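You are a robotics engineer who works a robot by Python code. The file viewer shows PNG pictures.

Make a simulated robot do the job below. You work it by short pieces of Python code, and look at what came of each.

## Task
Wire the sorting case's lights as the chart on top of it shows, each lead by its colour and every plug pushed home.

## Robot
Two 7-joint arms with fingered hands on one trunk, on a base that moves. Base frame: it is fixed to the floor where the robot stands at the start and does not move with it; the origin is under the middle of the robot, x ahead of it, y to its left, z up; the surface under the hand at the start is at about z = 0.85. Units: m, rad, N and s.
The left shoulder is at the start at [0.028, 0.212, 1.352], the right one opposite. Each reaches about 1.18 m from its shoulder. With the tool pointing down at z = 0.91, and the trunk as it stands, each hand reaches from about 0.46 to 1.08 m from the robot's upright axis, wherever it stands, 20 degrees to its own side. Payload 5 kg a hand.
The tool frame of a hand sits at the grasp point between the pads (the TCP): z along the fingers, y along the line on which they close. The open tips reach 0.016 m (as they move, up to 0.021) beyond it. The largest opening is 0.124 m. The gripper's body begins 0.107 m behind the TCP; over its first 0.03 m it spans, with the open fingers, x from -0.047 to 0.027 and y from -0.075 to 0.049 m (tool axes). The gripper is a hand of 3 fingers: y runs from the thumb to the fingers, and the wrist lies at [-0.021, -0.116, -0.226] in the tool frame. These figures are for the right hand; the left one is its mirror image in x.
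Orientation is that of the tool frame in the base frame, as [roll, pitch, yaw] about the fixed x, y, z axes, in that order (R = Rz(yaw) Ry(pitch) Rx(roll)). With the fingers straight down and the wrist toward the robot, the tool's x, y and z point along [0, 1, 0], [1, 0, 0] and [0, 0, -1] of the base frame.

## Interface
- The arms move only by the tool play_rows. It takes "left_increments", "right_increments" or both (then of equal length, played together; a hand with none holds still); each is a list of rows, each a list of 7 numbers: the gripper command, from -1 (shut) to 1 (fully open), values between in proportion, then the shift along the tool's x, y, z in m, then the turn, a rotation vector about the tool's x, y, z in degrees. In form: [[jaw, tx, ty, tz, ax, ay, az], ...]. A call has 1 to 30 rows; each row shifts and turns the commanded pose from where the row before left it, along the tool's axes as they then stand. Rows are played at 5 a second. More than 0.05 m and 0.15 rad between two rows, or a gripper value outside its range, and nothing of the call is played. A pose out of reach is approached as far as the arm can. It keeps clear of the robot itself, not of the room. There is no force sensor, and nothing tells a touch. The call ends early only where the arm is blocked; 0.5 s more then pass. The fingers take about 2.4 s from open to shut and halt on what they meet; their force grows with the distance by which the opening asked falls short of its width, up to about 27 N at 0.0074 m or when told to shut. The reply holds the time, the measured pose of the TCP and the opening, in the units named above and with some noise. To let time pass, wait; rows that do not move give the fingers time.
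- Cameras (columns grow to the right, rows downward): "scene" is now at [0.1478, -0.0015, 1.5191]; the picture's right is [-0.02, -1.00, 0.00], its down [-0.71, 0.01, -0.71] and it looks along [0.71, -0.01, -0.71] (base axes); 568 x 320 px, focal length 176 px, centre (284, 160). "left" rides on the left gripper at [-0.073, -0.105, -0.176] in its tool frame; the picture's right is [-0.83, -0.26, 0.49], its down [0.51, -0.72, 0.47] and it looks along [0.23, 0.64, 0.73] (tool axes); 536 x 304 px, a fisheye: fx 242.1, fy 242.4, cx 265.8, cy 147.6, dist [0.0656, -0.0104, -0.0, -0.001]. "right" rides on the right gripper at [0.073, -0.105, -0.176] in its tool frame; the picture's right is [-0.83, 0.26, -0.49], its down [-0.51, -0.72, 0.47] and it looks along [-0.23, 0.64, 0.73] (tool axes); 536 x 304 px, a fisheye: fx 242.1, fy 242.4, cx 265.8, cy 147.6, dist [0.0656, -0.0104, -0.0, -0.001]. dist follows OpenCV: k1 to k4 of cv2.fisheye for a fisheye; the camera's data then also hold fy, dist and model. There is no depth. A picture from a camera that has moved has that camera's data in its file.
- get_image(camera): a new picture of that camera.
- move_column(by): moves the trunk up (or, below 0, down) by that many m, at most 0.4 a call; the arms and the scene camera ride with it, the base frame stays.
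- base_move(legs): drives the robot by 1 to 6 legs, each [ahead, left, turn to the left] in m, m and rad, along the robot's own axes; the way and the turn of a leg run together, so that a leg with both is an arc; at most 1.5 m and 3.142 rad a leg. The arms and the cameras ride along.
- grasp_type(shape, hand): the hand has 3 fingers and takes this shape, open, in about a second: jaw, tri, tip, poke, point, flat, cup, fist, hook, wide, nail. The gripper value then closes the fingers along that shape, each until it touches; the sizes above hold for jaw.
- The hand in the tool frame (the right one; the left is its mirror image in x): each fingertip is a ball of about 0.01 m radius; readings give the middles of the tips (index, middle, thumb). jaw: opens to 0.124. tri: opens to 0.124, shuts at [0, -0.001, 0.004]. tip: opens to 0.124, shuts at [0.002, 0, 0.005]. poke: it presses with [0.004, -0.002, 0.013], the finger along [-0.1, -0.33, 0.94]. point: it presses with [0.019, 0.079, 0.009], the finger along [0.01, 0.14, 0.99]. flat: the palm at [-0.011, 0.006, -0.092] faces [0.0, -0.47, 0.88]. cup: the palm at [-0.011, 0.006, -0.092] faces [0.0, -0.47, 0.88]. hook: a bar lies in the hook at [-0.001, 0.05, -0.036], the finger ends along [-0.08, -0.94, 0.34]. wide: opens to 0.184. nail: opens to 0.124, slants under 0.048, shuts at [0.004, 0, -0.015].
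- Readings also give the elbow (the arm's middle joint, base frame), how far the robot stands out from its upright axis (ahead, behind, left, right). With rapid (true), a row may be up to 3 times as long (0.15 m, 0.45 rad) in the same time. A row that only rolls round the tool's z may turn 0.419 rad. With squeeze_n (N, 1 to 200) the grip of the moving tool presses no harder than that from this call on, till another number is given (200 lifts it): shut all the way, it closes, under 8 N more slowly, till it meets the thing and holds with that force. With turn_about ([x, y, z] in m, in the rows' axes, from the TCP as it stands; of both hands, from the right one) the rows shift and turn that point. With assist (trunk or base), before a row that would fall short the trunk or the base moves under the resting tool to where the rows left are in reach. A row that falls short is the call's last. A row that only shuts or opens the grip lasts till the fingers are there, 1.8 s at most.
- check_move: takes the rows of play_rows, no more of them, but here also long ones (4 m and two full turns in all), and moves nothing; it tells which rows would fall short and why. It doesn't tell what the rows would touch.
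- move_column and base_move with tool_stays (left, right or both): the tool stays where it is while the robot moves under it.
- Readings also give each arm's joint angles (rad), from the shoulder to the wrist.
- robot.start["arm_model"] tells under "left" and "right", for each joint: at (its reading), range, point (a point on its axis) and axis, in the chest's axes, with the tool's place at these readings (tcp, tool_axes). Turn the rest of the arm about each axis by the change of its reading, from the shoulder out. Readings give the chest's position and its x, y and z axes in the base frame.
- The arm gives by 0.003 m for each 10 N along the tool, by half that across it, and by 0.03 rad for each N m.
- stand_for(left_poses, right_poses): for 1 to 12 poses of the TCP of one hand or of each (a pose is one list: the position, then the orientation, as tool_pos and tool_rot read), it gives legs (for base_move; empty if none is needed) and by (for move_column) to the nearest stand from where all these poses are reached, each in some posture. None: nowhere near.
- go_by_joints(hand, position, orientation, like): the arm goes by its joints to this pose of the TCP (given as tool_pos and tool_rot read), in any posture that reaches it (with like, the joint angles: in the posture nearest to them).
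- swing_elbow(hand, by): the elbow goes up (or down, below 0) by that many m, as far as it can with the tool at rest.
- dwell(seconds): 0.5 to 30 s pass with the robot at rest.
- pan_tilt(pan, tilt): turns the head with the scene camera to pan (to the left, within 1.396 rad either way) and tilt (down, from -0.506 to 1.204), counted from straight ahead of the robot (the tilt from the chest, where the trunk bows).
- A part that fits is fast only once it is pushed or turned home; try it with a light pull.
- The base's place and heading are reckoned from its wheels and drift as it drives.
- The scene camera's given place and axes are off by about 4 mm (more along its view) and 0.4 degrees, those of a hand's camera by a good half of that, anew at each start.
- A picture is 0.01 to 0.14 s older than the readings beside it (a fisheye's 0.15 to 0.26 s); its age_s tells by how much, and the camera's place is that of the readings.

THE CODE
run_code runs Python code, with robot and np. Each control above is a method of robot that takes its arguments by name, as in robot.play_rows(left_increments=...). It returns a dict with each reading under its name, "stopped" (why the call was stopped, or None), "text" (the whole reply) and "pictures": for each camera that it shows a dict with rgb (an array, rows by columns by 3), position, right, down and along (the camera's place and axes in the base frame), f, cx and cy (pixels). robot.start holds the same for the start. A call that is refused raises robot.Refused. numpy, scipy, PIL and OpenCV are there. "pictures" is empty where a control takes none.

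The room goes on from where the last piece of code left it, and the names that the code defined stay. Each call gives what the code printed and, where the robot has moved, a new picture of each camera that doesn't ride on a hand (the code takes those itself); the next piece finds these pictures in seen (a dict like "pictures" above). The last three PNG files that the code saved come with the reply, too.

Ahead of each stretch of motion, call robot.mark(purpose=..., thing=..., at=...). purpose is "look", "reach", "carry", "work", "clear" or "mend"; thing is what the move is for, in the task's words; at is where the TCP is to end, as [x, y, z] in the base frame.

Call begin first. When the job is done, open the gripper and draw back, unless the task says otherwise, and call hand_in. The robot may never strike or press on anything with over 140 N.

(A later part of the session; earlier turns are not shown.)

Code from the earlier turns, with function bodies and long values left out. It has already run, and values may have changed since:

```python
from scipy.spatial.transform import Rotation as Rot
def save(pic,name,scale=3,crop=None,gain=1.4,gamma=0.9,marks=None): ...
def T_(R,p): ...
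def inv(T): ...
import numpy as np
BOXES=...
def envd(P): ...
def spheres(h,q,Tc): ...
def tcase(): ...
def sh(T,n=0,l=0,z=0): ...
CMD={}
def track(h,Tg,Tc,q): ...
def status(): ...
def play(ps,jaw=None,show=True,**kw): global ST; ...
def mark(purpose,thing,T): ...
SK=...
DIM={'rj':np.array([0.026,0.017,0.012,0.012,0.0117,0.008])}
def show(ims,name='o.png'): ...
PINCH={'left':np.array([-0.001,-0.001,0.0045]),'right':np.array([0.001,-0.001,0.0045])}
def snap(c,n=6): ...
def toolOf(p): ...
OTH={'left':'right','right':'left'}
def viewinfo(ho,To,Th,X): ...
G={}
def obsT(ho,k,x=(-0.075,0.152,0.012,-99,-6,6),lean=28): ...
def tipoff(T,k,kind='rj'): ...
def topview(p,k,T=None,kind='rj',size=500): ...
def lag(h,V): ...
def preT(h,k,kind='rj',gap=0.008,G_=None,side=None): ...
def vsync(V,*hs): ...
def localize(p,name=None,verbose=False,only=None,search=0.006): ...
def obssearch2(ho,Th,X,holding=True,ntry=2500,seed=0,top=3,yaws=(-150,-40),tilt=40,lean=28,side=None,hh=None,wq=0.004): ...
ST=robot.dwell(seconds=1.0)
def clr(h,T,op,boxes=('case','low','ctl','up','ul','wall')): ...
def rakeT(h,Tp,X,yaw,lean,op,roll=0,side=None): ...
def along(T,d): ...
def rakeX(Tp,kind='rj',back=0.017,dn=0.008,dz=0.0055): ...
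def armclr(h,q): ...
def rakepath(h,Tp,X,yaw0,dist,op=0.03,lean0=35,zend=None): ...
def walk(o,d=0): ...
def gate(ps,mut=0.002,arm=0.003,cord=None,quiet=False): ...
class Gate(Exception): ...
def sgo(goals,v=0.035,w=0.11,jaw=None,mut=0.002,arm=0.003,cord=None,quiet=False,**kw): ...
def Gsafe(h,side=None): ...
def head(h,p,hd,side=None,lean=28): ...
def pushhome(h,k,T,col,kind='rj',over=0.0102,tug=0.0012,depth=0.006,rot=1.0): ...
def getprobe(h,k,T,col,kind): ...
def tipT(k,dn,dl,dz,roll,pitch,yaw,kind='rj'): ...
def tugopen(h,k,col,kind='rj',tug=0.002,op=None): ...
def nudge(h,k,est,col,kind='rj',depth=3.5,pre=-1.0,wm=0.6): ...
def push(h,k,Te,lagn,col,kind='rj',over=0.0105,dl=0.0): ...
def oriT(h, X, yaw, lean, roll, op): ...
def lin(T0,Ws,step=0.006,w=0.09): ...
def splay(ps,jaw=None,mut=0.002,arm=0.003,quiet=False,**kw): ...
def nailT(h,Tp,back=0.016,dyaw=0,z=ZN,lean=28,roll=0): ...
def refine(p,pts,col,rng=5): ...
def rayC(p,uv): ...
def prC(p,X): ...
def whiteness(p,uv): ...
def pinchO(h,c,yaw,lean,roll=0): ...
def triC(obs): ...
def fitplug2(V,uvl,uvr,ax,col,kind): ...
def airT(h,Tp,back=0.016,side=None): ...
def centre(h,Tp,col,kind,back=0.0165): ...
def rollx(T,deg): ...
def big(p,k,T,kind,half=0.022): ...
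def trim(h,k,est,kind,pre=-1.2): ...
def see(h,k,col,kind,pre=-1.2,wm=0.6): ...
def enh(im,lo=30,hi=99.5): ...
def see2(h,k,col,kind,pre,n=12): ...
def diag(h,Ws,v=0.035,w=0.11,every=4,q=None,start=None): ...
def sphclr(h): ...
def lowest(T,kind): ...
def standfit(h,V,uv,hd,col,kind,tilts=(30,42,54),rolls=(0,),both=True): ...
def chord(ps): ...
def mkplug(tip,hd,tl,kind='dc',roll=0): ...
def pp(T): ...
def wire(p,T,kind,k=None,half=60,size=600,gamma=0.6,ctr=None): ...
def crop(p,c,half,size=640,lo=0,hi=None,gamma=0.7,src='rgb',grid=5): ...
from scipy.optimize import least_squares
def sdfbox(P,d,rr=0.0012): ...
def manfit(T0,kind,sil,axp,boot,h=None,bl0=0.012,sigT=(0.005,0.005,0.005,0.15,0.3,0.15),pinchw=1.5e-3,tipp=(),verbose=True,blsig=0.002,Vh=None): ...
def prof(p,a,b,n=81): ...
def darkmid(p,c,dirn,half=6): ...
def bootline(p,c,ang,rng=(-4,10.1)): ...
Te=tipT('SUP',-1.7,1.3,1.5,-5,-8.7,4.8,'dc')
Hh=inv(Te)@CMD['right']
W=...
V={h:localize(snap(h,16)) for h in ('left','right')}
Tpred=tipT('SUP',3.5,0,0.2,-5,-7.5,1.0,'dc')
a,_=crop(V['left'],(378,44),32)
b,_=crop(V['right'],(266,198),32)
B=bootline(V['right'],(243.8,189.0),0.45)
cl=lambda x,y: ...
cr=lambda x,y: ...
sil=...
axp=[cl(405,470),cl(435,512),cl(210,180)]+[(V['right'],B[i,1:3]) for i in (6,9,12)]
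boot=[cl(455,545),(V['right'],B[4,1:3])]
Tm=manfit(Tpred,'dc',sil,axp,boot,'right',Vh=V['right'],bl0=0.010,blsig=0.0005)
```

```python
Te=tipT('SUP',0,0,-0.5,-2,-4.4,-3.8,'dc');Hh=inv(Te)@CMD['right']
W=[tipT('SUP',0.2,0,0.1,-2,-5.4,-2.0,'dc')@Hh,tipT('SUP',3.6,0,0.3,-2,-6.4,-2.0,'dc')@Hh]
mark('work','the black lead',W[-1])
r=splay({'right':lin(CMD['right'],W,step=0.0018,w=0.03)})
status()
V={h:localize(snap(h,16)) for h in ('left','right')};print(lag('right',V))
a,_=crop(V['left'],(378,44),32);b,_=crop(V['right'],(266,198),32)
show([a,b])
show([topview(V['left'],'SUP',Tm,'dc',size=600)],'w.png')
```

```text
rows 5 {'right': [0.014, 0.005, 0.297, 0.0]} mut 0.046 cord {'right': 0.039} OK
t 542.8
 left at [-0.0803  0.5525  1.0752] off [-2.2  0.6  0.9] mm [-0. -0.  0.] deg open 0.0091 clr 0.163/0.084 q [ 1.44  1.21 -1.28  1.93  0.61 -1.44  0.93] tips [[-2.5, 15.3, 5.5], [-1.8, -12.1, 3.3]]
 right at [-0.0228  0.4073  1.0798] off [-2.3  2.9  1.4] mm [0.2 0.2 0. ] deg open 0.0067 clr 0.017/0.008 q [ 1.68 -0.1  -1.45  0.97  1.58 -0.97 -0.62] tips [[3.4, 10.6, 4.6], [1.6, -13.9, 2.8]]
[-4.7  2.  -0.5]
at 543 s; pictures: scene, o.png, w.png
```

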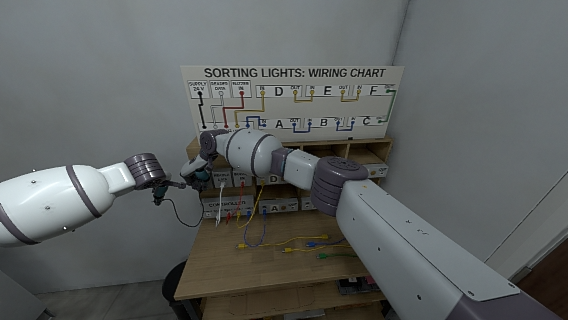

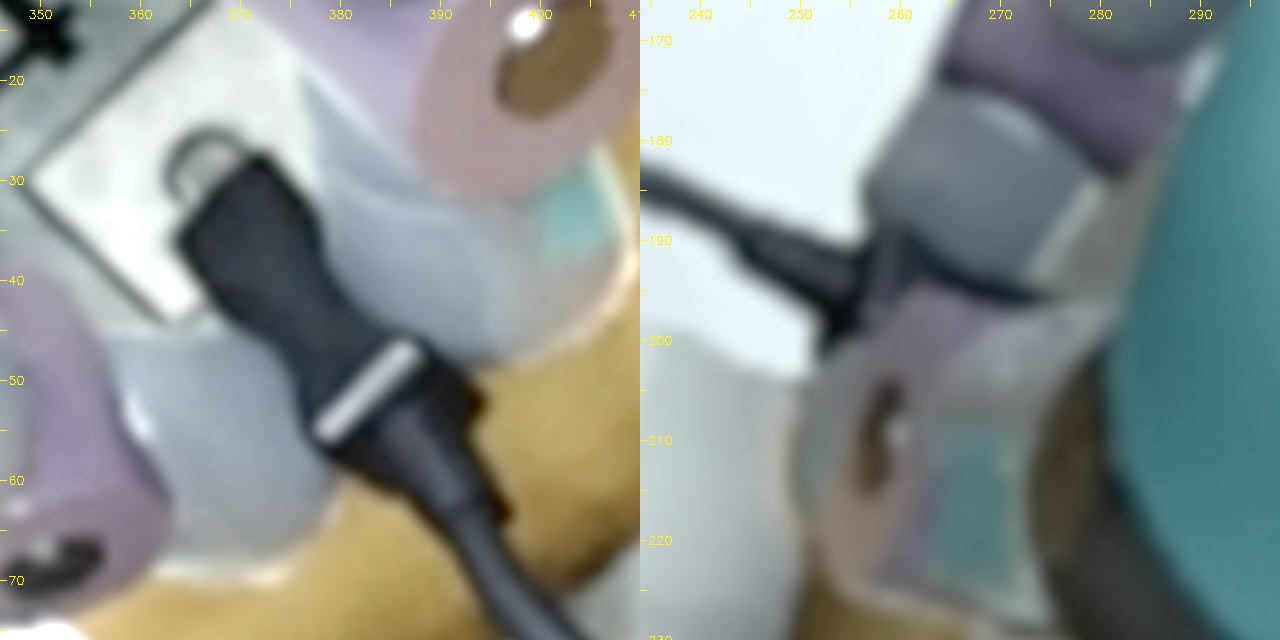

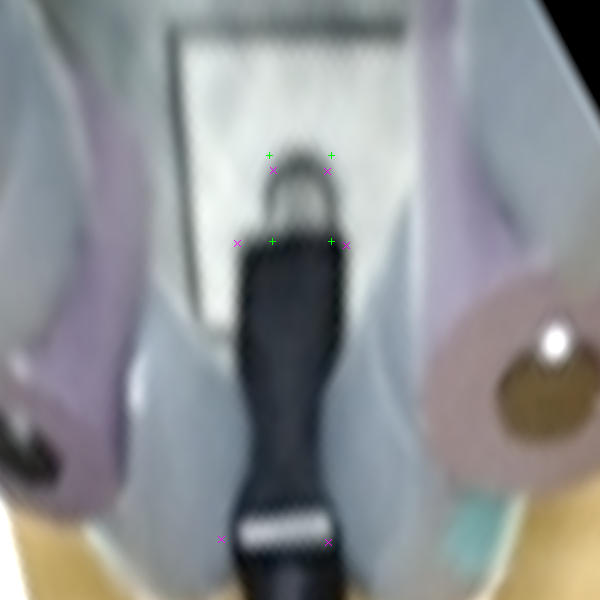

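```python
W=[sh(CMD['right'],n=0.0035,l=-0.0003,z=-0.0003)]
mark('work','the black lead',W[-1])
r=splay({'right':lin(CMD['right'],W,step=0.0018,w=0.03)})
status()
V={h:localize(snap(h,16)) for h in ('left','right')};print(lag('right',V))
a,_=crop(V['left'],(378,44),32);b,_=crop(V['right'],(266,198),32)
show([a,b])
show([topview(V['left'],'SUP',Tm,'dc',size=600)],'w.png')
```

```text
rows 3 {'right': [0.011, 0.002, 0.295, 0.0]} mut 0.048 cord {'right': 0.039} OK
t 543.4
 left at [-0.0806  0.5517  1.075 ] off [-2.5 -0.2  0.7] mm [-0.1 -0.  -0. ] deg open 0.0091 clr 0.163/0.084 q [ 1.44  1.21 -1.28  1.93  0.6  -1.44  0.93] tips [[-2.5, 15.3, 5.5], [-1.8, -12.1, 3.3]]
 right at [-0.0225  0.4073  1.0797] off [-5.5  3.2  1.6] mm [ 0.1  0.1 -0.3] deg open 0.0067 clr 0.014/0.006 q [ 1.68 -0.11 -1.45  0.96  1.58 -0.97 -0.64] tips [[3.4, 10.6, 4.6], [1.9, -13.9, 3.1]]
[-5.8  3.1  0.7]
at 544 s; pictures: scene, o.png, w.png
```

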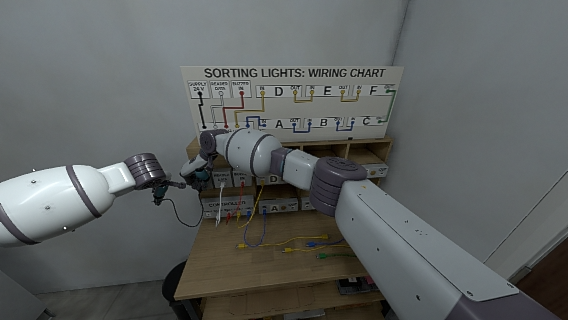

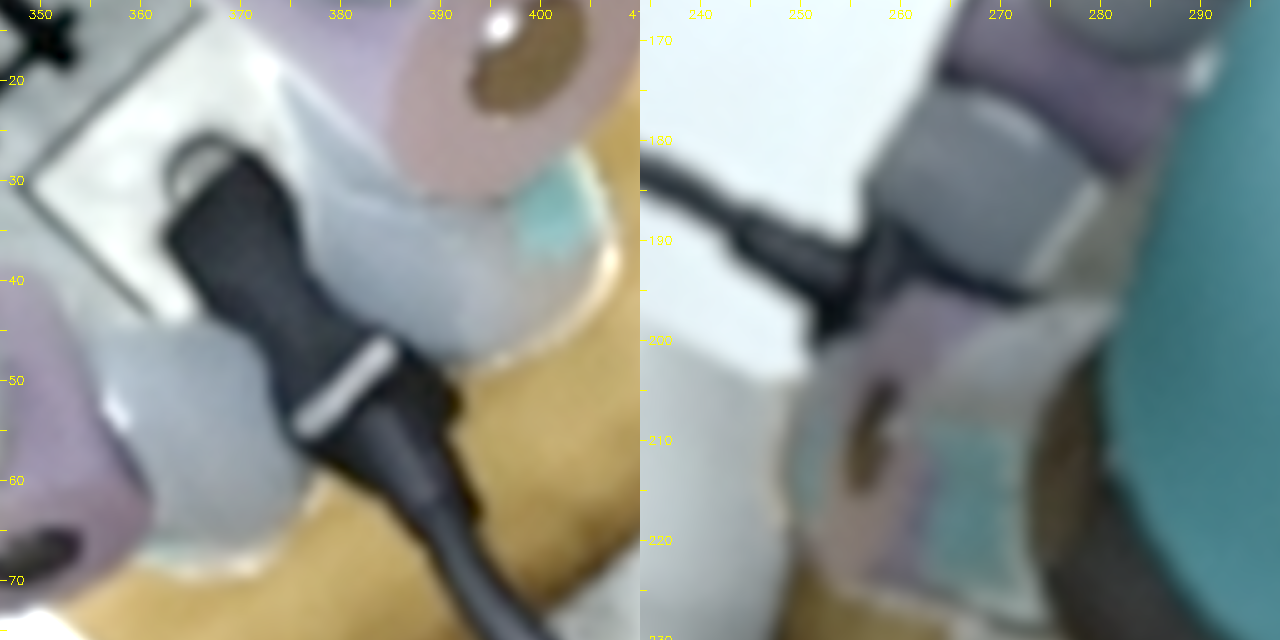

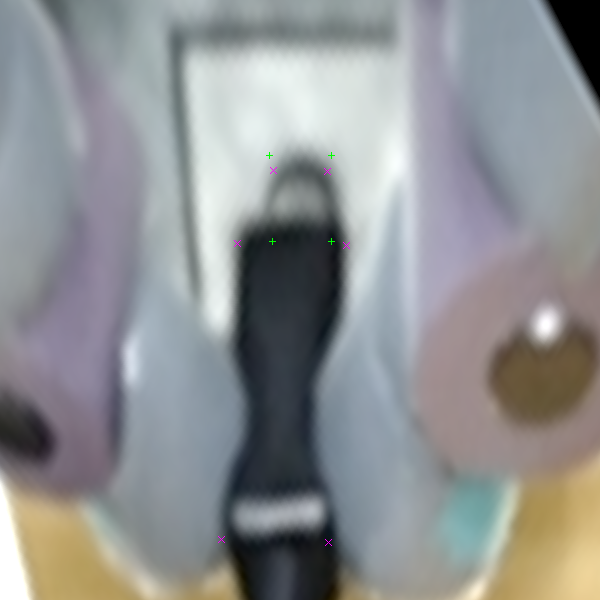

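```python
Hr=toolOf(V['right']);print(pp(Hr),pp(CMD['right']))
def rotp(T,deg,axis=(0,1,0),h='right'):
    c=(T@np.r_[PINCH[h],1])[:3];R=Rot.from_rotvec(np.array(axis,float)*np.radians(deg)).as_matrix();return T_(R@T[:3,:3],c+R@(T[:3,3]-c))
Tc=tcase();q0=np.array(ST['right_joint angles'])
for dn in (0,0.003,0.0075):
  for deg in (0,-5,-10,-15):
    H=rotp(sh(Hr,n=dn),deg);q=q0.copy()
    for _ in range(4):q,e=track('right',H,Tc,q)
    _,P,r_=spheres('right',q,Tc);d=envd(P)-r_;i=d[10:].argmin()+10;j=d[:10].argmin()
    print(dn,deg,pp(H)[1],'arm %.4f'%d[j],P[j].round(3),r_[j],'hand %.4f'%d[i],P[i].round(3),r_[i],(inv(H)@np.r_[P[i],1])[:3].round(3))
print(BOXES)
```

```text
(array([-0.023,  0.407,  1.079]), array([-179.,   11.,  173.])) (array([-0.017,  0.404,  1.078]), array([-180.,   11.,  173.]))
0 0 [-179.   11.  173.] arm 0.0162 [-0.027  0.274  1.298] 0.046 hand 0.0078 [-0.027  0.444  1.143] 0.02 [-0.004  0.035 -0.065]
0 -5 [180.  16. 173.] arm 0.0345 [-0.046  0.276  1.298] 0.046 hand 0.0136 [-0.033  0.444  1.142] 0.02 [-0.004  0.035 -0.065]
0 -10 [179.  21. 173.] arm 0.0529 [-0.064  0.278  1.297] 0.046 hand 0.0193 [-0.039  0.444  1.141] 0.02 [-0.004  0.035 -0.065]
0 -15 [179.  26. 173.] arm 0.0714 [-0.082  0.28   1.295] 0.046 hand 0.0250 [-0.045  0.444  1.14 ] 0.02 [-0.004  0.035 -0.065]
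0.003 0 [-179.   11.  173.] arm 0.0135 [-0.024  0.274  1.298] 0.046 hand 0.0049 [-0.024  0.444  1.143] 0.02 [-0.004  0.035 -0.065]
0.003 -5 [180.  16. 173.] arm 0.0317 [-0.043  0.276  1.298] 0.046 hand 0.0106 [-0.03   0.444  1.142] 0.02 [-0.004  0.035 -0.065]
0.003 -10 [179.  21. 173.] arm 0.0501 [-0.061  0.278  1.297] 0.046 hand 0.0163 [-0.036  0.444  1.141] 0.02 [-0.004  0.035 -0.065]
0.003 -15 [179.  26. 173.] arm 0.0685 [-0.08   0.28   1.295] 0.046 hand 0.0220 [-0.042  0.444  1.14 ] 0.02 [-0.004  0.035 -0.065]
0.0075 0 [-179.   11.  173.] arm 0.0094 [-0.02   0.274  1.297] 0.046 hand 0.0006 [-0.02   0.444  1.143] 0.02 [-0.004  0.035 -0.065]
0.0075 -5 [180.  16. 173.] arm 0.0275 [-0.039  0.275  1.298] 0.046 hand 0.0062 [-0.026  0.444  1.142] 0.02 [-0.004  0.035 -0.065]
0.0075 -10 [179.  21. 173.] arm 0.0458 [-0.057  0.277  1.297] 0.046 hand 0.0119 [-0.031  0.444  1.141] 0.02 [-0.004  0.035 -0.065]
0.0075 -15 [179.  26. 173.] arm 0.0642 [-0.075  0.279  1.295] 0.046 hand 0.0175 [-0.037  0.444  1.14 ] 0.02 [-0.004  0.035 -0.065]
{'table': ([-0.325, -0.49, 0], [0.4, 0.46, 0.852]), 'case': ([0.035, -0.49, 0.8], [0.4, 0.46, 1.58]), 'low': ([0, -0.47, 0.88], [0.05, 0.44, 0.936]), 'ctl': ([0, 0.19, 0.88], [0.05, 0.44, 0.978]), 'up': ([0, -0.47, 1.056], [0.05, 0.44, 1.114]), 'ul': ([0, 0.19, 1.056], [0.05, 0.44, 1.138]), 'wall': ([-3, -1, 0], [2, -0.5, 3])}
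at 544 s; pictures: none, as the robot has not moved
```

```python
W=[rotp(sh(CMD['right'],n=0.003,l=-0.001),-2),rotp(sh(CMD['right'],n=0.0075,l=-0.0018,z=-0.0005),-7)]
mark('work','the black lead',W[-1])
r=play({'right':lin(CMD['right'],W,step=0.0015,w=0.03)},show=False)
status()
V={h:localize(snap(h,16)) for h in ('left','right')};print(lag('right',V))
a,_=crop(V['left'],(378,44),32);b,_=crop(V['right'],(266,198),32)
show([a,b])
show([topview(V['left'],'SUP',tipT('SUP',10,0,0,0,0,0,'dc'),'dc',size=600)],'w.png')
```

```text
t 545.5
 left at [-0.0809  0.5514  1.0757] off [-2.9 -0.5  1.4] mm [-0.1 -0.1 -0. ] deg open 0.0091 clr 0.165/0.086 q [ 1.44  1.21 -1.28  1.93  0.61 -1.44  0.93] tips [[-2.5, 15.3, 5.5], [-1.8, -12.1, 3.3]]
 right at [-0.021   0.4077  1.0787] off [-10.9   5.3   1.1] mm [ 0.1  0.2 -0.3] deg open 0.0062 clr 0.038/0.013 q [ 1.68 -0.06 -1.48  1.07  1.47 -0.88 -0.57] tips [[3.4, 10.6, 4.6], [3.9, -13.9, 2.3]]
[-10.4   4.9   1.3]
at 546 s; pictures: scene, o.png, w.png
```

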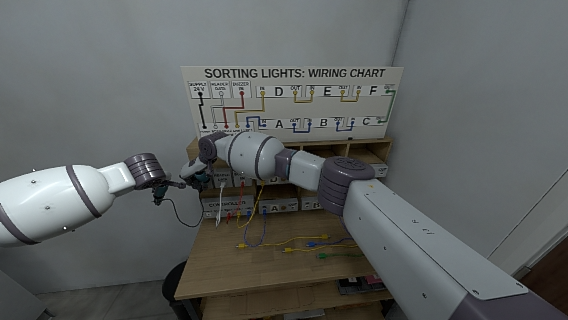

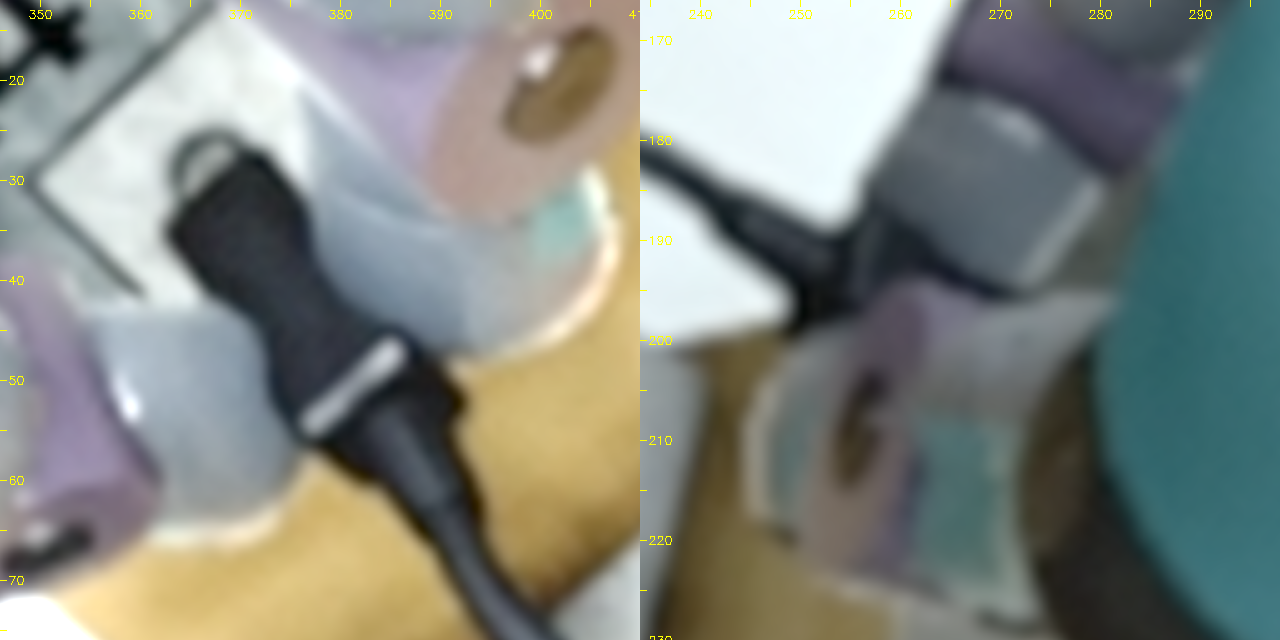

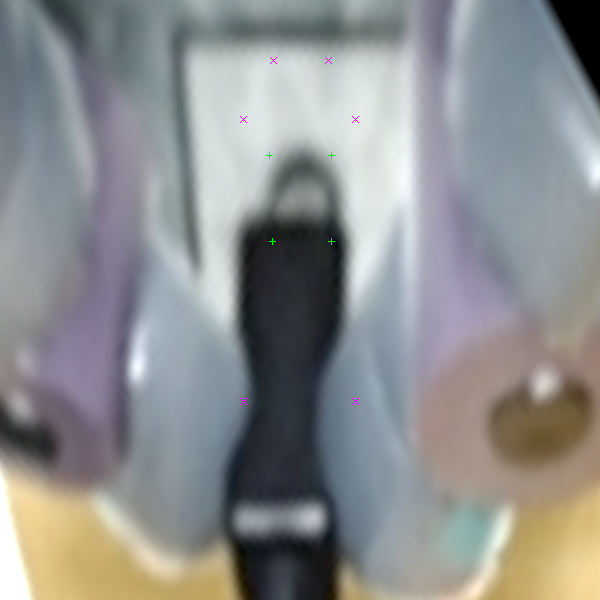

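```python
W=[sh(CMD['right'],n=-0.005,l=0.001,z=0.0005),sh(CMD['right'],n=-0.0045,l=0.0005,z=0.003)]
mark('work','the black lead',W[-1])
r=play({'right':lin(CMD['right'],W,step=0.0025,w=0.03)},show=False)
status()
def dcl(k='SUP',h='right',c=None):
    V={x:localize(snap(x,12)) for x in ('left','right')};print('lag',lag(h,V))
    c=prC(V[OTH[h]],np.array([-0.015,*SK[k]]))[0].round()
    a,_=crop(V[OTH[h]],c,32,size=560);b,_=crop(V[h],(266,198),32,size=560)
    show([topview(V[OTH[h]],k,tipT(k,10,0,0,0,0,0,'dc'),'dc',size=600),np.pad(b,((20,20),(20,20),(0,0)))]);return V
V=dcl()
```

```text
t 547.0
 left at [-0.0786  0.5527  1.074 ] off [-0.6  0.8 -0.3] mm [-0. -0.  0.] deg open 0.0091 clr 0.163/0.084 q [ 1.44  1.21 -1.28  1.93  0.6  -1.44  0.93] tips [[-2.5, 15.3, 5.5], [-1.8, -12.1, 3.3]]
 right at [-0.0199  0.4076  1.0799] off [-5.3  4.8 -0.7] mm [ 0.1  0.3 -0.2] deg open 0.0059 clr 0.039/0.014 q [ 1.68 -0.06 -1.48  1.08  1.46 -0.88 -0.56] tips [[2.8, 12.3, 4.7], [3.2, -13.8, 2.5]]
lag [-6.1  3.7 -1.5]
at 547 s; pictures: scene, o.png
```

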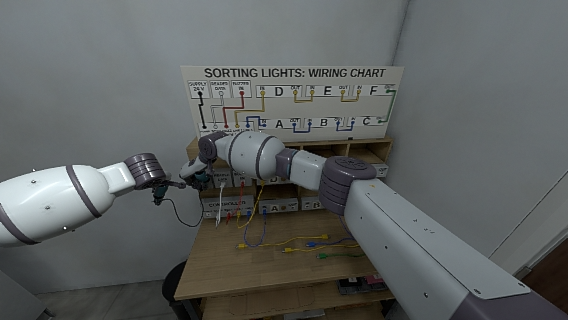

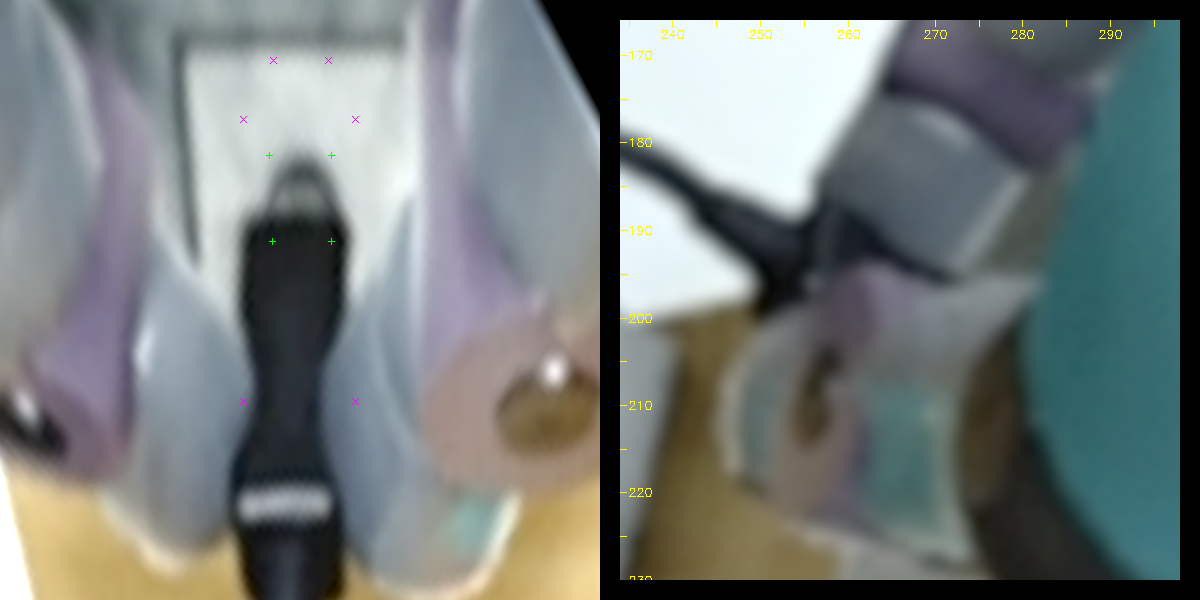

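```python
a,_=crop(V['left'],(378,44),32);b,_=crop(V['right'],(266,198),32);show([a,b])
B=bootline(V['right'],(242.4,186.3),0.58,(-4,8.1));print(B.round(2))
```

```text
[[ -4.   239.42 183.55   4.14]
 [ -3.   240.22 184.15   4.1 ]
 [ -2.   241.03 184.74   4.07]
 [ -1.   241.81 185.37   4.14]
 [  0.   242.54 186.09   4.45]
 [  1.   243.22 186.87   5.06]
 [  2.   244.03 187.47   5.69]
 [  3.   244.91 187.94   6.08]
 [  4.   245.79 188.43   6.34]
 [  5.   246.65 188.94   6.69]
 [  6.   247.49 189.47   7.07]
 [  7.   248.33 190.02   7.29]
 [  8.   249.18 190.56   7.45]]
at 547 s; pictures: o.png
```

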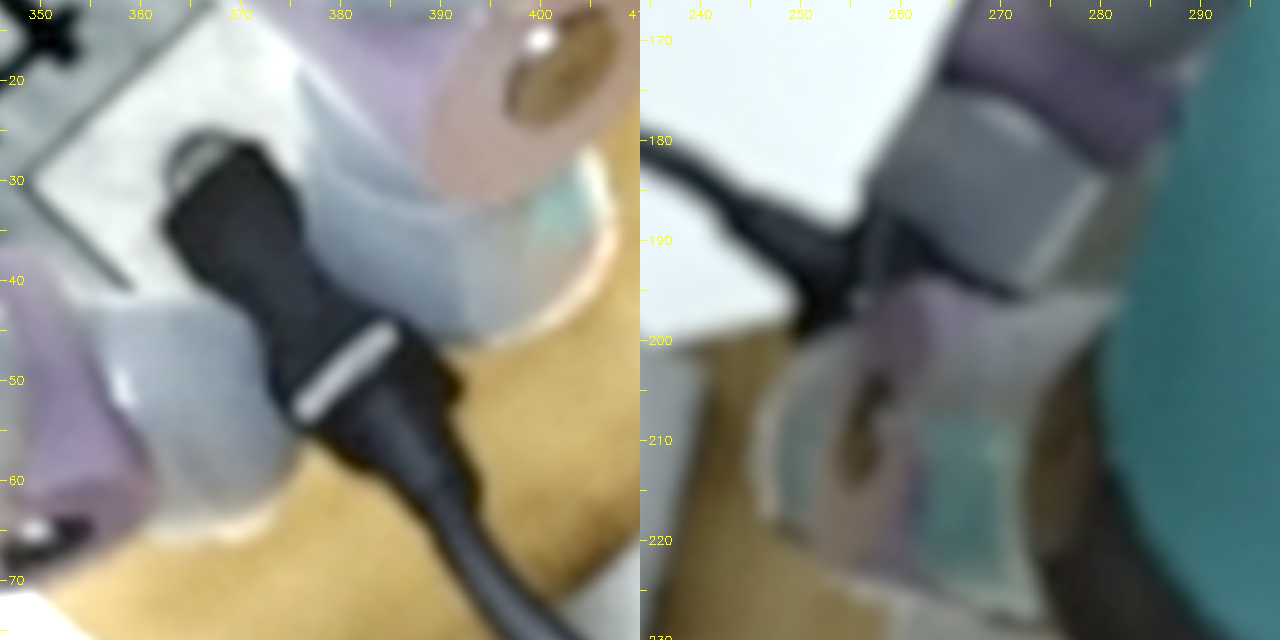

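```python
def holefit(k,kind,sil,axp,boot,bl=0.0102,x0=(3,-3,0),verbose=True,Vs=None):
    d=DIM[kind];ts=np.linspace(-0.03,0.03,241)
    S=[(rayC(p,np.array(uv,float))) for p,uv in sil];A=[(rayC(p,np.array(uv,float))) for p,uv in axp]
    def Tof(x):
        R=Rot.from_euler('xyz',[x[5],x[1],x[2]],degrees=True).as_matrix();c=np.array([0,SK[k][0]+x[3]*1e-3,SK[k][1]+x[4]*1e-3]);return T_(R,c+R[:,0]*(x[0]*1e-3-d[3]))
    def res(x):
        T=Tof(x);R,t=T[:3,:3],T[:3,3];r=[]
        for o,dd in S:
            t0=(t-R[:,0]*0.014-o)@dd;P=(o+(t0+ts)[:,None]*dd-t)@R;r.append(sdfbox(P,d).min()/0.0003)
        for o,dd in A:
            nn=np.cross(R[:,0],dd);nn/=np.linalg.norm(nn);r.append((o-t)@nn/0.0003)
        for p,uv in boot: r+=list((prC(p,t-R[:,0]*(d[0]+bl))[0]-np.array(uv))/0.5)
        return np.r_[r,x[3]/0.4,x[4]/0.4,x[5]/5]
    s=least_squares(res,np.r_[x0,0,0,0.]);C=np.linalg.inv(s.jac.T@s.jac)
    if verbose: print('depth,pitch,yaw,dl,dz,roll',s.x.round(1),'sd',np.sqrt(np.diag(C)).round(1),'\nres',s.fun.round(1))
    return Tof(s.x)
cl=lambda x,y:(V['left'],(346+x/10,12+y/10));cr=lambda x,y:(V['right'],(234+(x-640)/10,166+y/10))
sil=[cl(*u) for u in [(180,200),(215,168),(285,175),(180,250),(205,280),(460,385),(340,463)]]+[cr(985,277),cr(1015,290)]
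axp=[cl(400,440),cl(430,485)]+[(V['right'],B[i,1:3]) for i in (6,9,12)]
boot=[cl(447,510),(V['right'],B[5,1:3]-[0.3,0.2])]
Th=holefit('SUP','dc',sil,axp,boot)
Th2=holefit('SUP','dc',sil[:7],axp[:2],boot[:1])
Tm=manfit(Th,'dc',sil,axp,boot,'right',Vh=V['right'],bl0=0.0102,blsig=0.0005);print(tipoff(Tm,'SUP','dc'),(inv(toolOf(V['right']))@Tm).round(4))
show([wire(V['left'],Th,'dc','SUP',half=32,gamma=0.4),wire(V['right'],Th,'dc','SUP',half=36,gamma=0.4,ctr=(Th@np.array([-0.02,0,0,1]))[:3])],'w.png')
```

```text
depth,pitch,yaw,dl,dz,roll [ 3.8 -6.1 -3.1 -0.3 -0.7  2.4] sd [0.4 0.7 0.5 0.2 0.3 2.3] 
res [-1.  -0.2 -2.6 -0.6 -1.5  0.3 -1.7 -1.7 -0.3  0.8  1.  -0.1  0.2  0.1  1.1  0.1 -0.5 -0.1 -0.6 -1.9  0.5]
depth,pitch,yaw,dl,dz,roll [ 2.6 -4.5 -2.8 -0.2 -0.2  2.6] sd [0.8 1.3 0.5 0.2 0.4 2.4] 
res [-0.5  0.2 -2.3 -1.  -1.8  0.3 -2.   0.7  0.9  0.7 -0.4 -0.5 -0.4  0.5]
pos [-0.0054  0.4053  1.0746] rpy [ 1.8 -4.8 -3.1] boot 0.0104 sd [0.5 0.1 0.4] [2.8 1.  0.5] 
res [-0.1  0.5 -2.4 -0.7 -1.6  0.4 -1.7 -0.9  0.7  0.6  0.8 -0.2  0.3  0.2  0.5 -0.4  0.2  0.2 -0.4  0.1  0.  -0.1 -0.1  0.1 -0.   0.4]
[ 4.55 -0.41 -1.45] [[-0.9716  0.0588 -0.229  -0.0132]
 [ 0.0677  0.9972 -0.0311  0.0006]
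 [ 0.2265 -0.0458 -0.9729  0.009 ]
 [ 0.      0.      0.      1.    ]]
at 547 s; pictures: w.png
```

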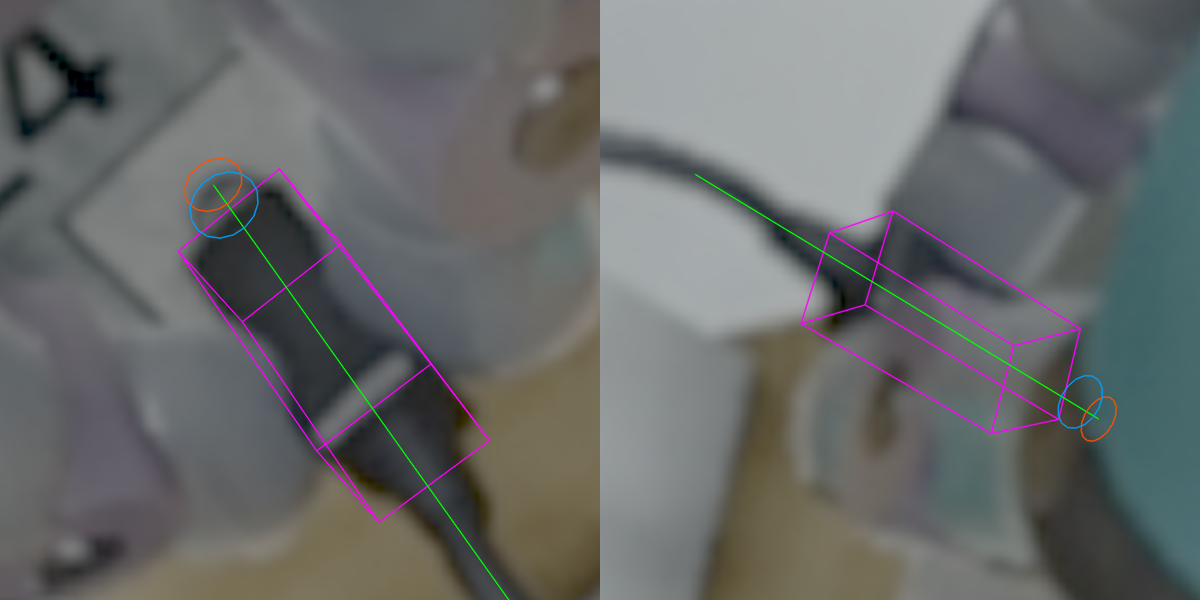

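```python
W=[sh(CMD['right'],n=-0.001,l=-0.001,z=0.003),sh(CMD['right'],n=0.002,l=-0.0015,z=0.003)]
mark('work','the black lead',W[-1])
r=play({'right':lin(CMD['right'],W,step=0.0017,w=0.03)},show=False)
status();V=dcl()
```

```text
t 548.6
 left at [-0.0783  0.5529  1.0737] off [-0.3  1.  -0.6] mm [-0.  -0.1  0. ] deg open 0.0079 clr 0.163/0.084 q [ 1.44  1.21 -1.28  1.93  0.6  -1.44  0.93] tips [[-3.0, 13.0, 4.6], [-1.4, -12.2, 2.9]]
 right at [-0.0177  0.4065  1.083 ] off [-5.1  5.1 -0.6] mm [-0.   0.3 -0.2] deg open 0.0059 clr 0.035/0.011 q [ 1.68 -0.06 -1.48  1.07  1.47 -0.89 -0.57] tips [[2.8, 12.3, 4.7], [1.7, -14.3, 2.8]]
lag [-5.3  3.9 -0.4]
at 549 s; pictures: scene, o.png
```

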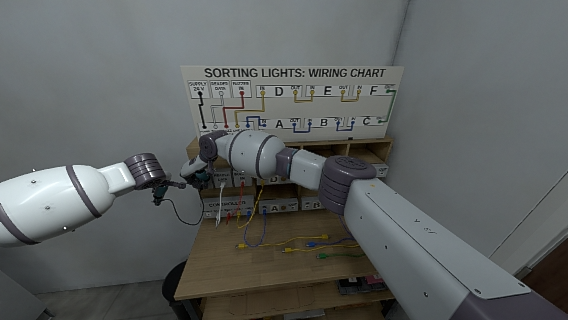

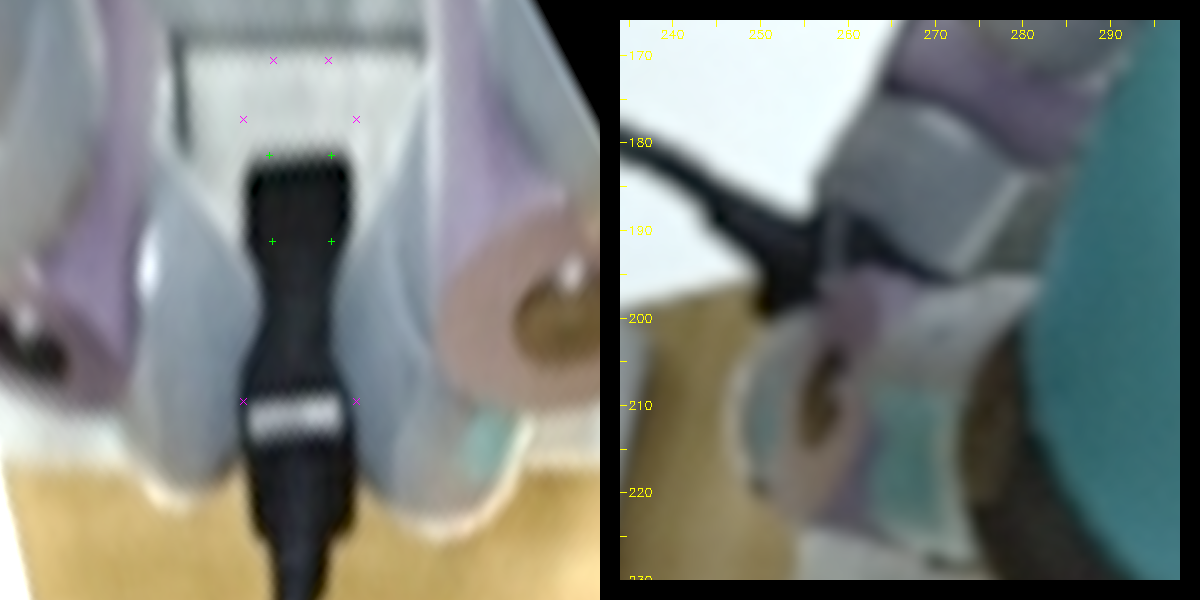

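```python
W=[sh(CMD['right'],n=0.003,l=-0.0002,z=-0.0005),sh(CMD['right'],n=0.0072,l=-0.0015,z=-0.0017)]
mark('work','the black lead',W[-1])
r=play({'right':lin(CMD['right'],W,step=0.0017,w=0.03)},show=False)
status();V=dcl()
T1,im,V1=getprobe('right','SUP',tipT('SUP',9.6,0,0,0,0,0,'dc'),'black','dc');show([im],'w.png')
```

```text
t 549.9
 left at [-0.0801  0.553   1.0762] off [-2.1  1.1  1.9] mm [-0.1 -0.1 -0. ] deg open 0.0069 clr 0.164/0.084 q [ 1.44  1.21 -1.28  1.93  0.6  -1.44  0.93] tips [[-3.0, 13.0, 4.6], [-0.6, -13.5, 4.1]]
 right at [-0.0155  0.4058  1.083 ] off [-10.1   6.    1.1] mm [-0.4 -0.1 -0.6] deg open 0.0059 clr 0.033/0.008 q [ 1.68 -0.06 -1.47  1.06  1.47 -0.88 -0.59] tips [[2.8, 12.3, 4.7], [2.6, -13.8, 2.7]]
lag [-10.    5.3   0.5]
face [ 0.2  0.1 -0.3] rpy [-2.5 -0.  -0.8] lag [-10.    5.3   0.5] read [-10.1   6.    1.1] inhand [-12.8   1.7  10.4]
at 550 s; pictures: scene, o.png, w.png
```

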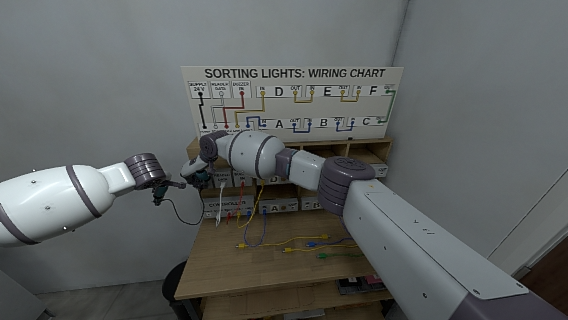

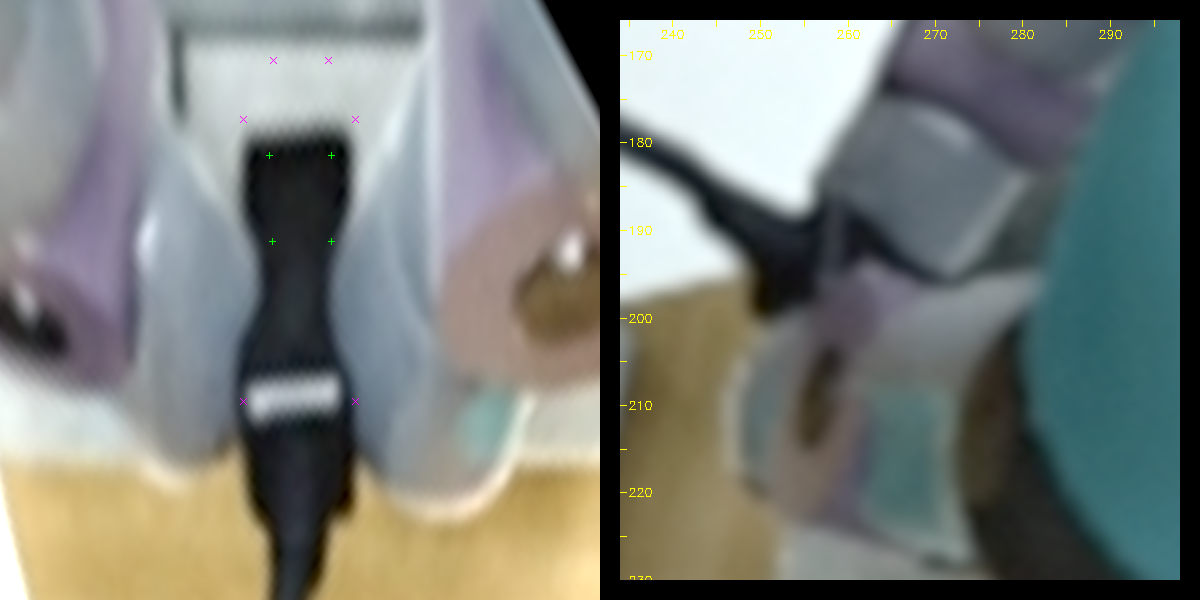

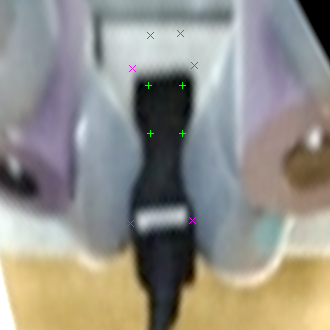

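```python
mark('work','the black lead',sh(CMD['right'],n=-0.012,l=0.004))
r=play({'right':lin(CMD['right'],[sh(CMD['right'],n=-0.0098,l=0.0042,z=0.001)],step=0.004)},show=False)
ok=tugopen('right','SUP','black','dc',tug=0.0022);print(ok);status()
```

```text
face [-0.5 -0.  -0.6] rpy [-2.3  0.2  0.6] lag [ 0.1  1.  -1.6] read [ 1.3  0.5 -0.4] inhand [-14.2   2.1  10. ]
face [ 0.1  0.3 -1. ] rpy [-4.8 -0.6  0.3] lag [-1.6  1.2  0.5] read [-1.6  1.8  1.8] inhand [-15.6   2.4  13.1]
True
t 554.0
 left at [-0.0786  0.5516  1.0745] off [-0.5 -0.3  0.2] mm [-0. -0.  0.] deg open 0.0068 clr 0.163/0.083 q [ 1.43  1.21 -1.28  1.92  0.6  -1.44  0.93] tips [[-3.0, 13.0, 4.6], [-0.6, -13.5, 4.1]]
 right at [-0.019   0.4058  1.0847] off [-1.6  1.8  1.8] mm [-0.1 -0.3  0. ] deg open 0.0246 clr 0.040/0.014 q [ 1.69 -0.06 -1.49  1.08  1.46 -0.87 -0.55] tips [[2.3, 22.4, 4.7], [0.1, -23.1, 3.3]]
at 554 s; pictures: scene, o.png
```

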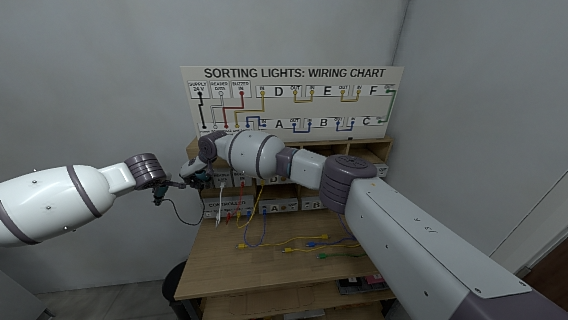

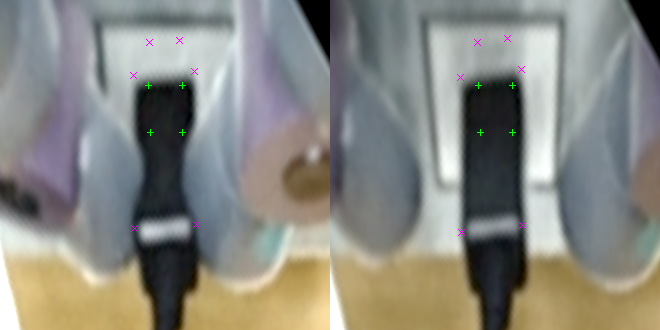

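```python
V={h:localize(snap(h,14)) for h in ('left','right')};vsync(V)
Tl=toolOf(V['left'])@G['left']
cR=prC(V['right'],(Tl@np.array([-0.014,0,0,1]))[:3])[0].round();print(cR)
a,_=crop(V['left'],(270,196),32);b,_=crop(V['right'],cR,32);show([a,b])
show([wire(V['left'],Tl,'dc',half=36,gamma=0.4),wire(V['right'],Tl,'dc',half=32,gamma=0.4)],'w.png')
save(V['right'],'r.png',2)
```

```text
sync left [-0.9  0.5  0.3] [-0.08 -0.05 -0.06]; sync right [-1.6  1.2  0.5] [-0.11 -0.31  0.01]; 
[248.  58.]
at 554 s; pictures: o.png, w.png, r.png
```

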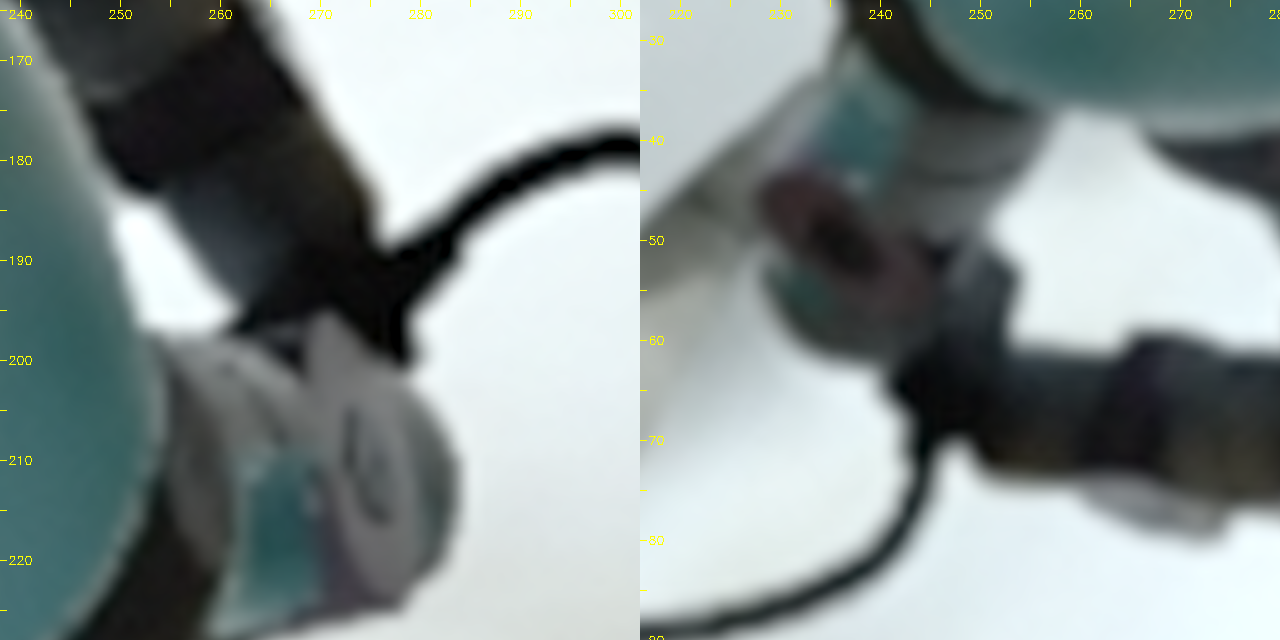

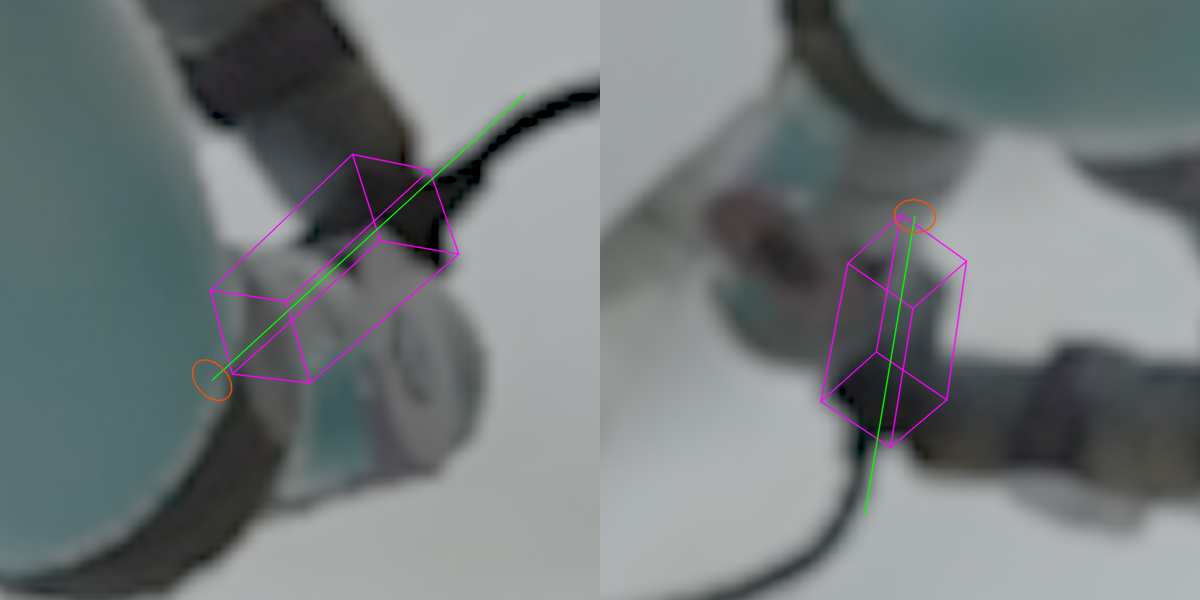

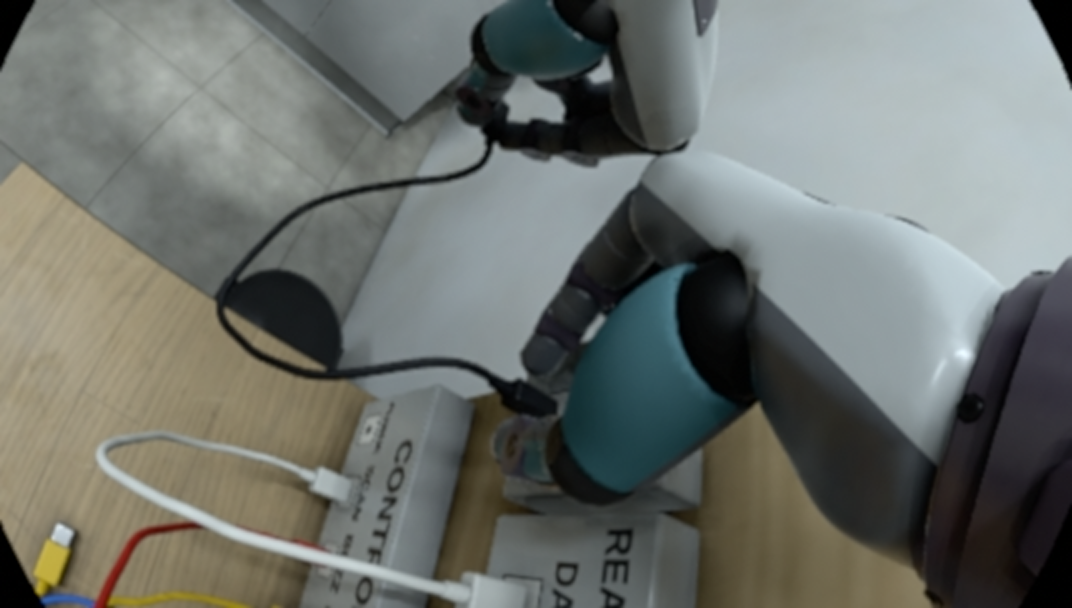

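```python
g=G['left'].copy();g[2,3]+=0.0015;G['left']=g
PLp=preT('left','POWER','dc',0.010,G_=Gsafe('left'));print(pp(PLp))
PLin=preT('left','POWER','dc',0.002,G_=Gsafe('left'))
X=np.array([-0.004,*SK['POWER']])
print('std',pp(obsT('right','POWER')),viewinfo('right',obsT('right','POWER'),PLin,X))
cands=obssearch2('right',PLin,X,holding=False,ntry=3000,top=5)
for c in cands: print(pp(c),viewinfo('right',c,PLin,X))
```

```text
(array([-0.04 ,  0.418,  0.9  ]), array([180., -28.,   0.]))
std (array([-0.079,  0.265,  0.909]), array([174.,  22.,  79.])) {'uv': array([149.36374954,  33.56746967]), 'free': np.float64(33.56747055053711), 'los': np.float64(0.003219766431582227), 'dist': np.float64(0.21602208914634718), 'dir': array([-0.78586094, -0.01829087,  0.61813269])}
c 3.11 [-0.24, 0.04, 0.13, -122.95, -12.03, 20.29] tcp [-0.188  0.282  0.922] uv [106.  26.] los 0.008 dist 0.279 cord 0.015 ik err 0.000 arm 0.168 lim 0.11 mut 0.041
c 3.25 [-0.26, 0.04, 0.16, -112.39, -3.83, 17.24] tcp [-0.193  0.278  0.96 ] uv [121.  25.] los 0.010 dist 0.308 cord 0.015 ik err 0.000 arm 0.208 lim 0.13 mut 0.043
c 3.05 [-0.22, 0.01, 0.14, -128.67, -19.9, 12.07] tcp [-0.182  0.271  0.901] uv [87. 27.] los 0.011 dist 0.264 cord 0.016 ik err 0.000 arm 0.169 lim 0.24 mut 0.053
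c 2.96 [-0.19, 0.02, 0.14, -140.33, -18.7, 8.49] tcp [-0.188  0.275  0.897] uv [51. 27.] los 0.009 dist 0.236 cord 0.015 ik err 0.000 arm 0.172 lim 0.19 mut 0.037
c 3.23 [-0.26, 0.04, 0.15, -112.59, -3.04, 19.17] tcp [-0.192  0.277  0.96 ] uv [117.  25.] los 0.009 dist 0.305 cord 0.015 ik err 0.000 arm 0.203 lim 0.11 mut 0.039
(array([-0.188,  0.275,  0.897]), array([171.,   9.,  38.])) {'uv': array([51.06846281, 27.05952735]), 'free': np.float64(27.059526443481445), 'los': np.float64(0.009191575841530658), 'dist': np.float64(0.23640183375450594), 'dir': array([-0.79502161,  0.07484526,  0.60194587])}
(array([-0.182,  0.271,  0.901]), array([168.,   8.,  50.])) {'uv': array([86.65444539, 26.52378958]), 'free': np.float64(26.52379035949707), 'los': np.float64(0.011275968276940591), 'dist': np.float64(0.26409939759126794), 'dir': array([-0.84624083,  0.04790054,  0.53064299])}
(array([-0.188,  0.282,  0.922]), array([159.,  15.,  51.])) {'uv': array([105.95131332,  25.85417572]), 'free': np.float64(25.854175567626953), 'los': np.float64(0.008247756354384675), 'dist': np.float64(0.2786261831622292), 'dir': array([-0.87871842,  0.15449453,  0.4516474 ])}
(array([-0.192,  0.277,  0.96 ]), array([159.,  23.,  59.])) {'uv': array([117.0237296 ,  25.37509355]), 'free': np.float64(25.375093460083008), 'los': np.float64(0.009267561260422852), 'dist': np.float64(0.30497809376630736), 'dir': array([-0.86313686,  0.13413011,  0.48683043])}
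(array([-0.193,  0.278,  0.96 ]), array([161.,  23.,  60.])) {'uv': array([121.38859648,  25.16058964]), 'free': np.float64(25.16058921813965), 'los': np.float64(0.009682821759294169), 'dist': np.float64(0.3083361894952943), 'dir': array([-0.85492334,  0.12749931,  0.50284194])}
at 554 s; pictures: none, as the robot has not moved
```

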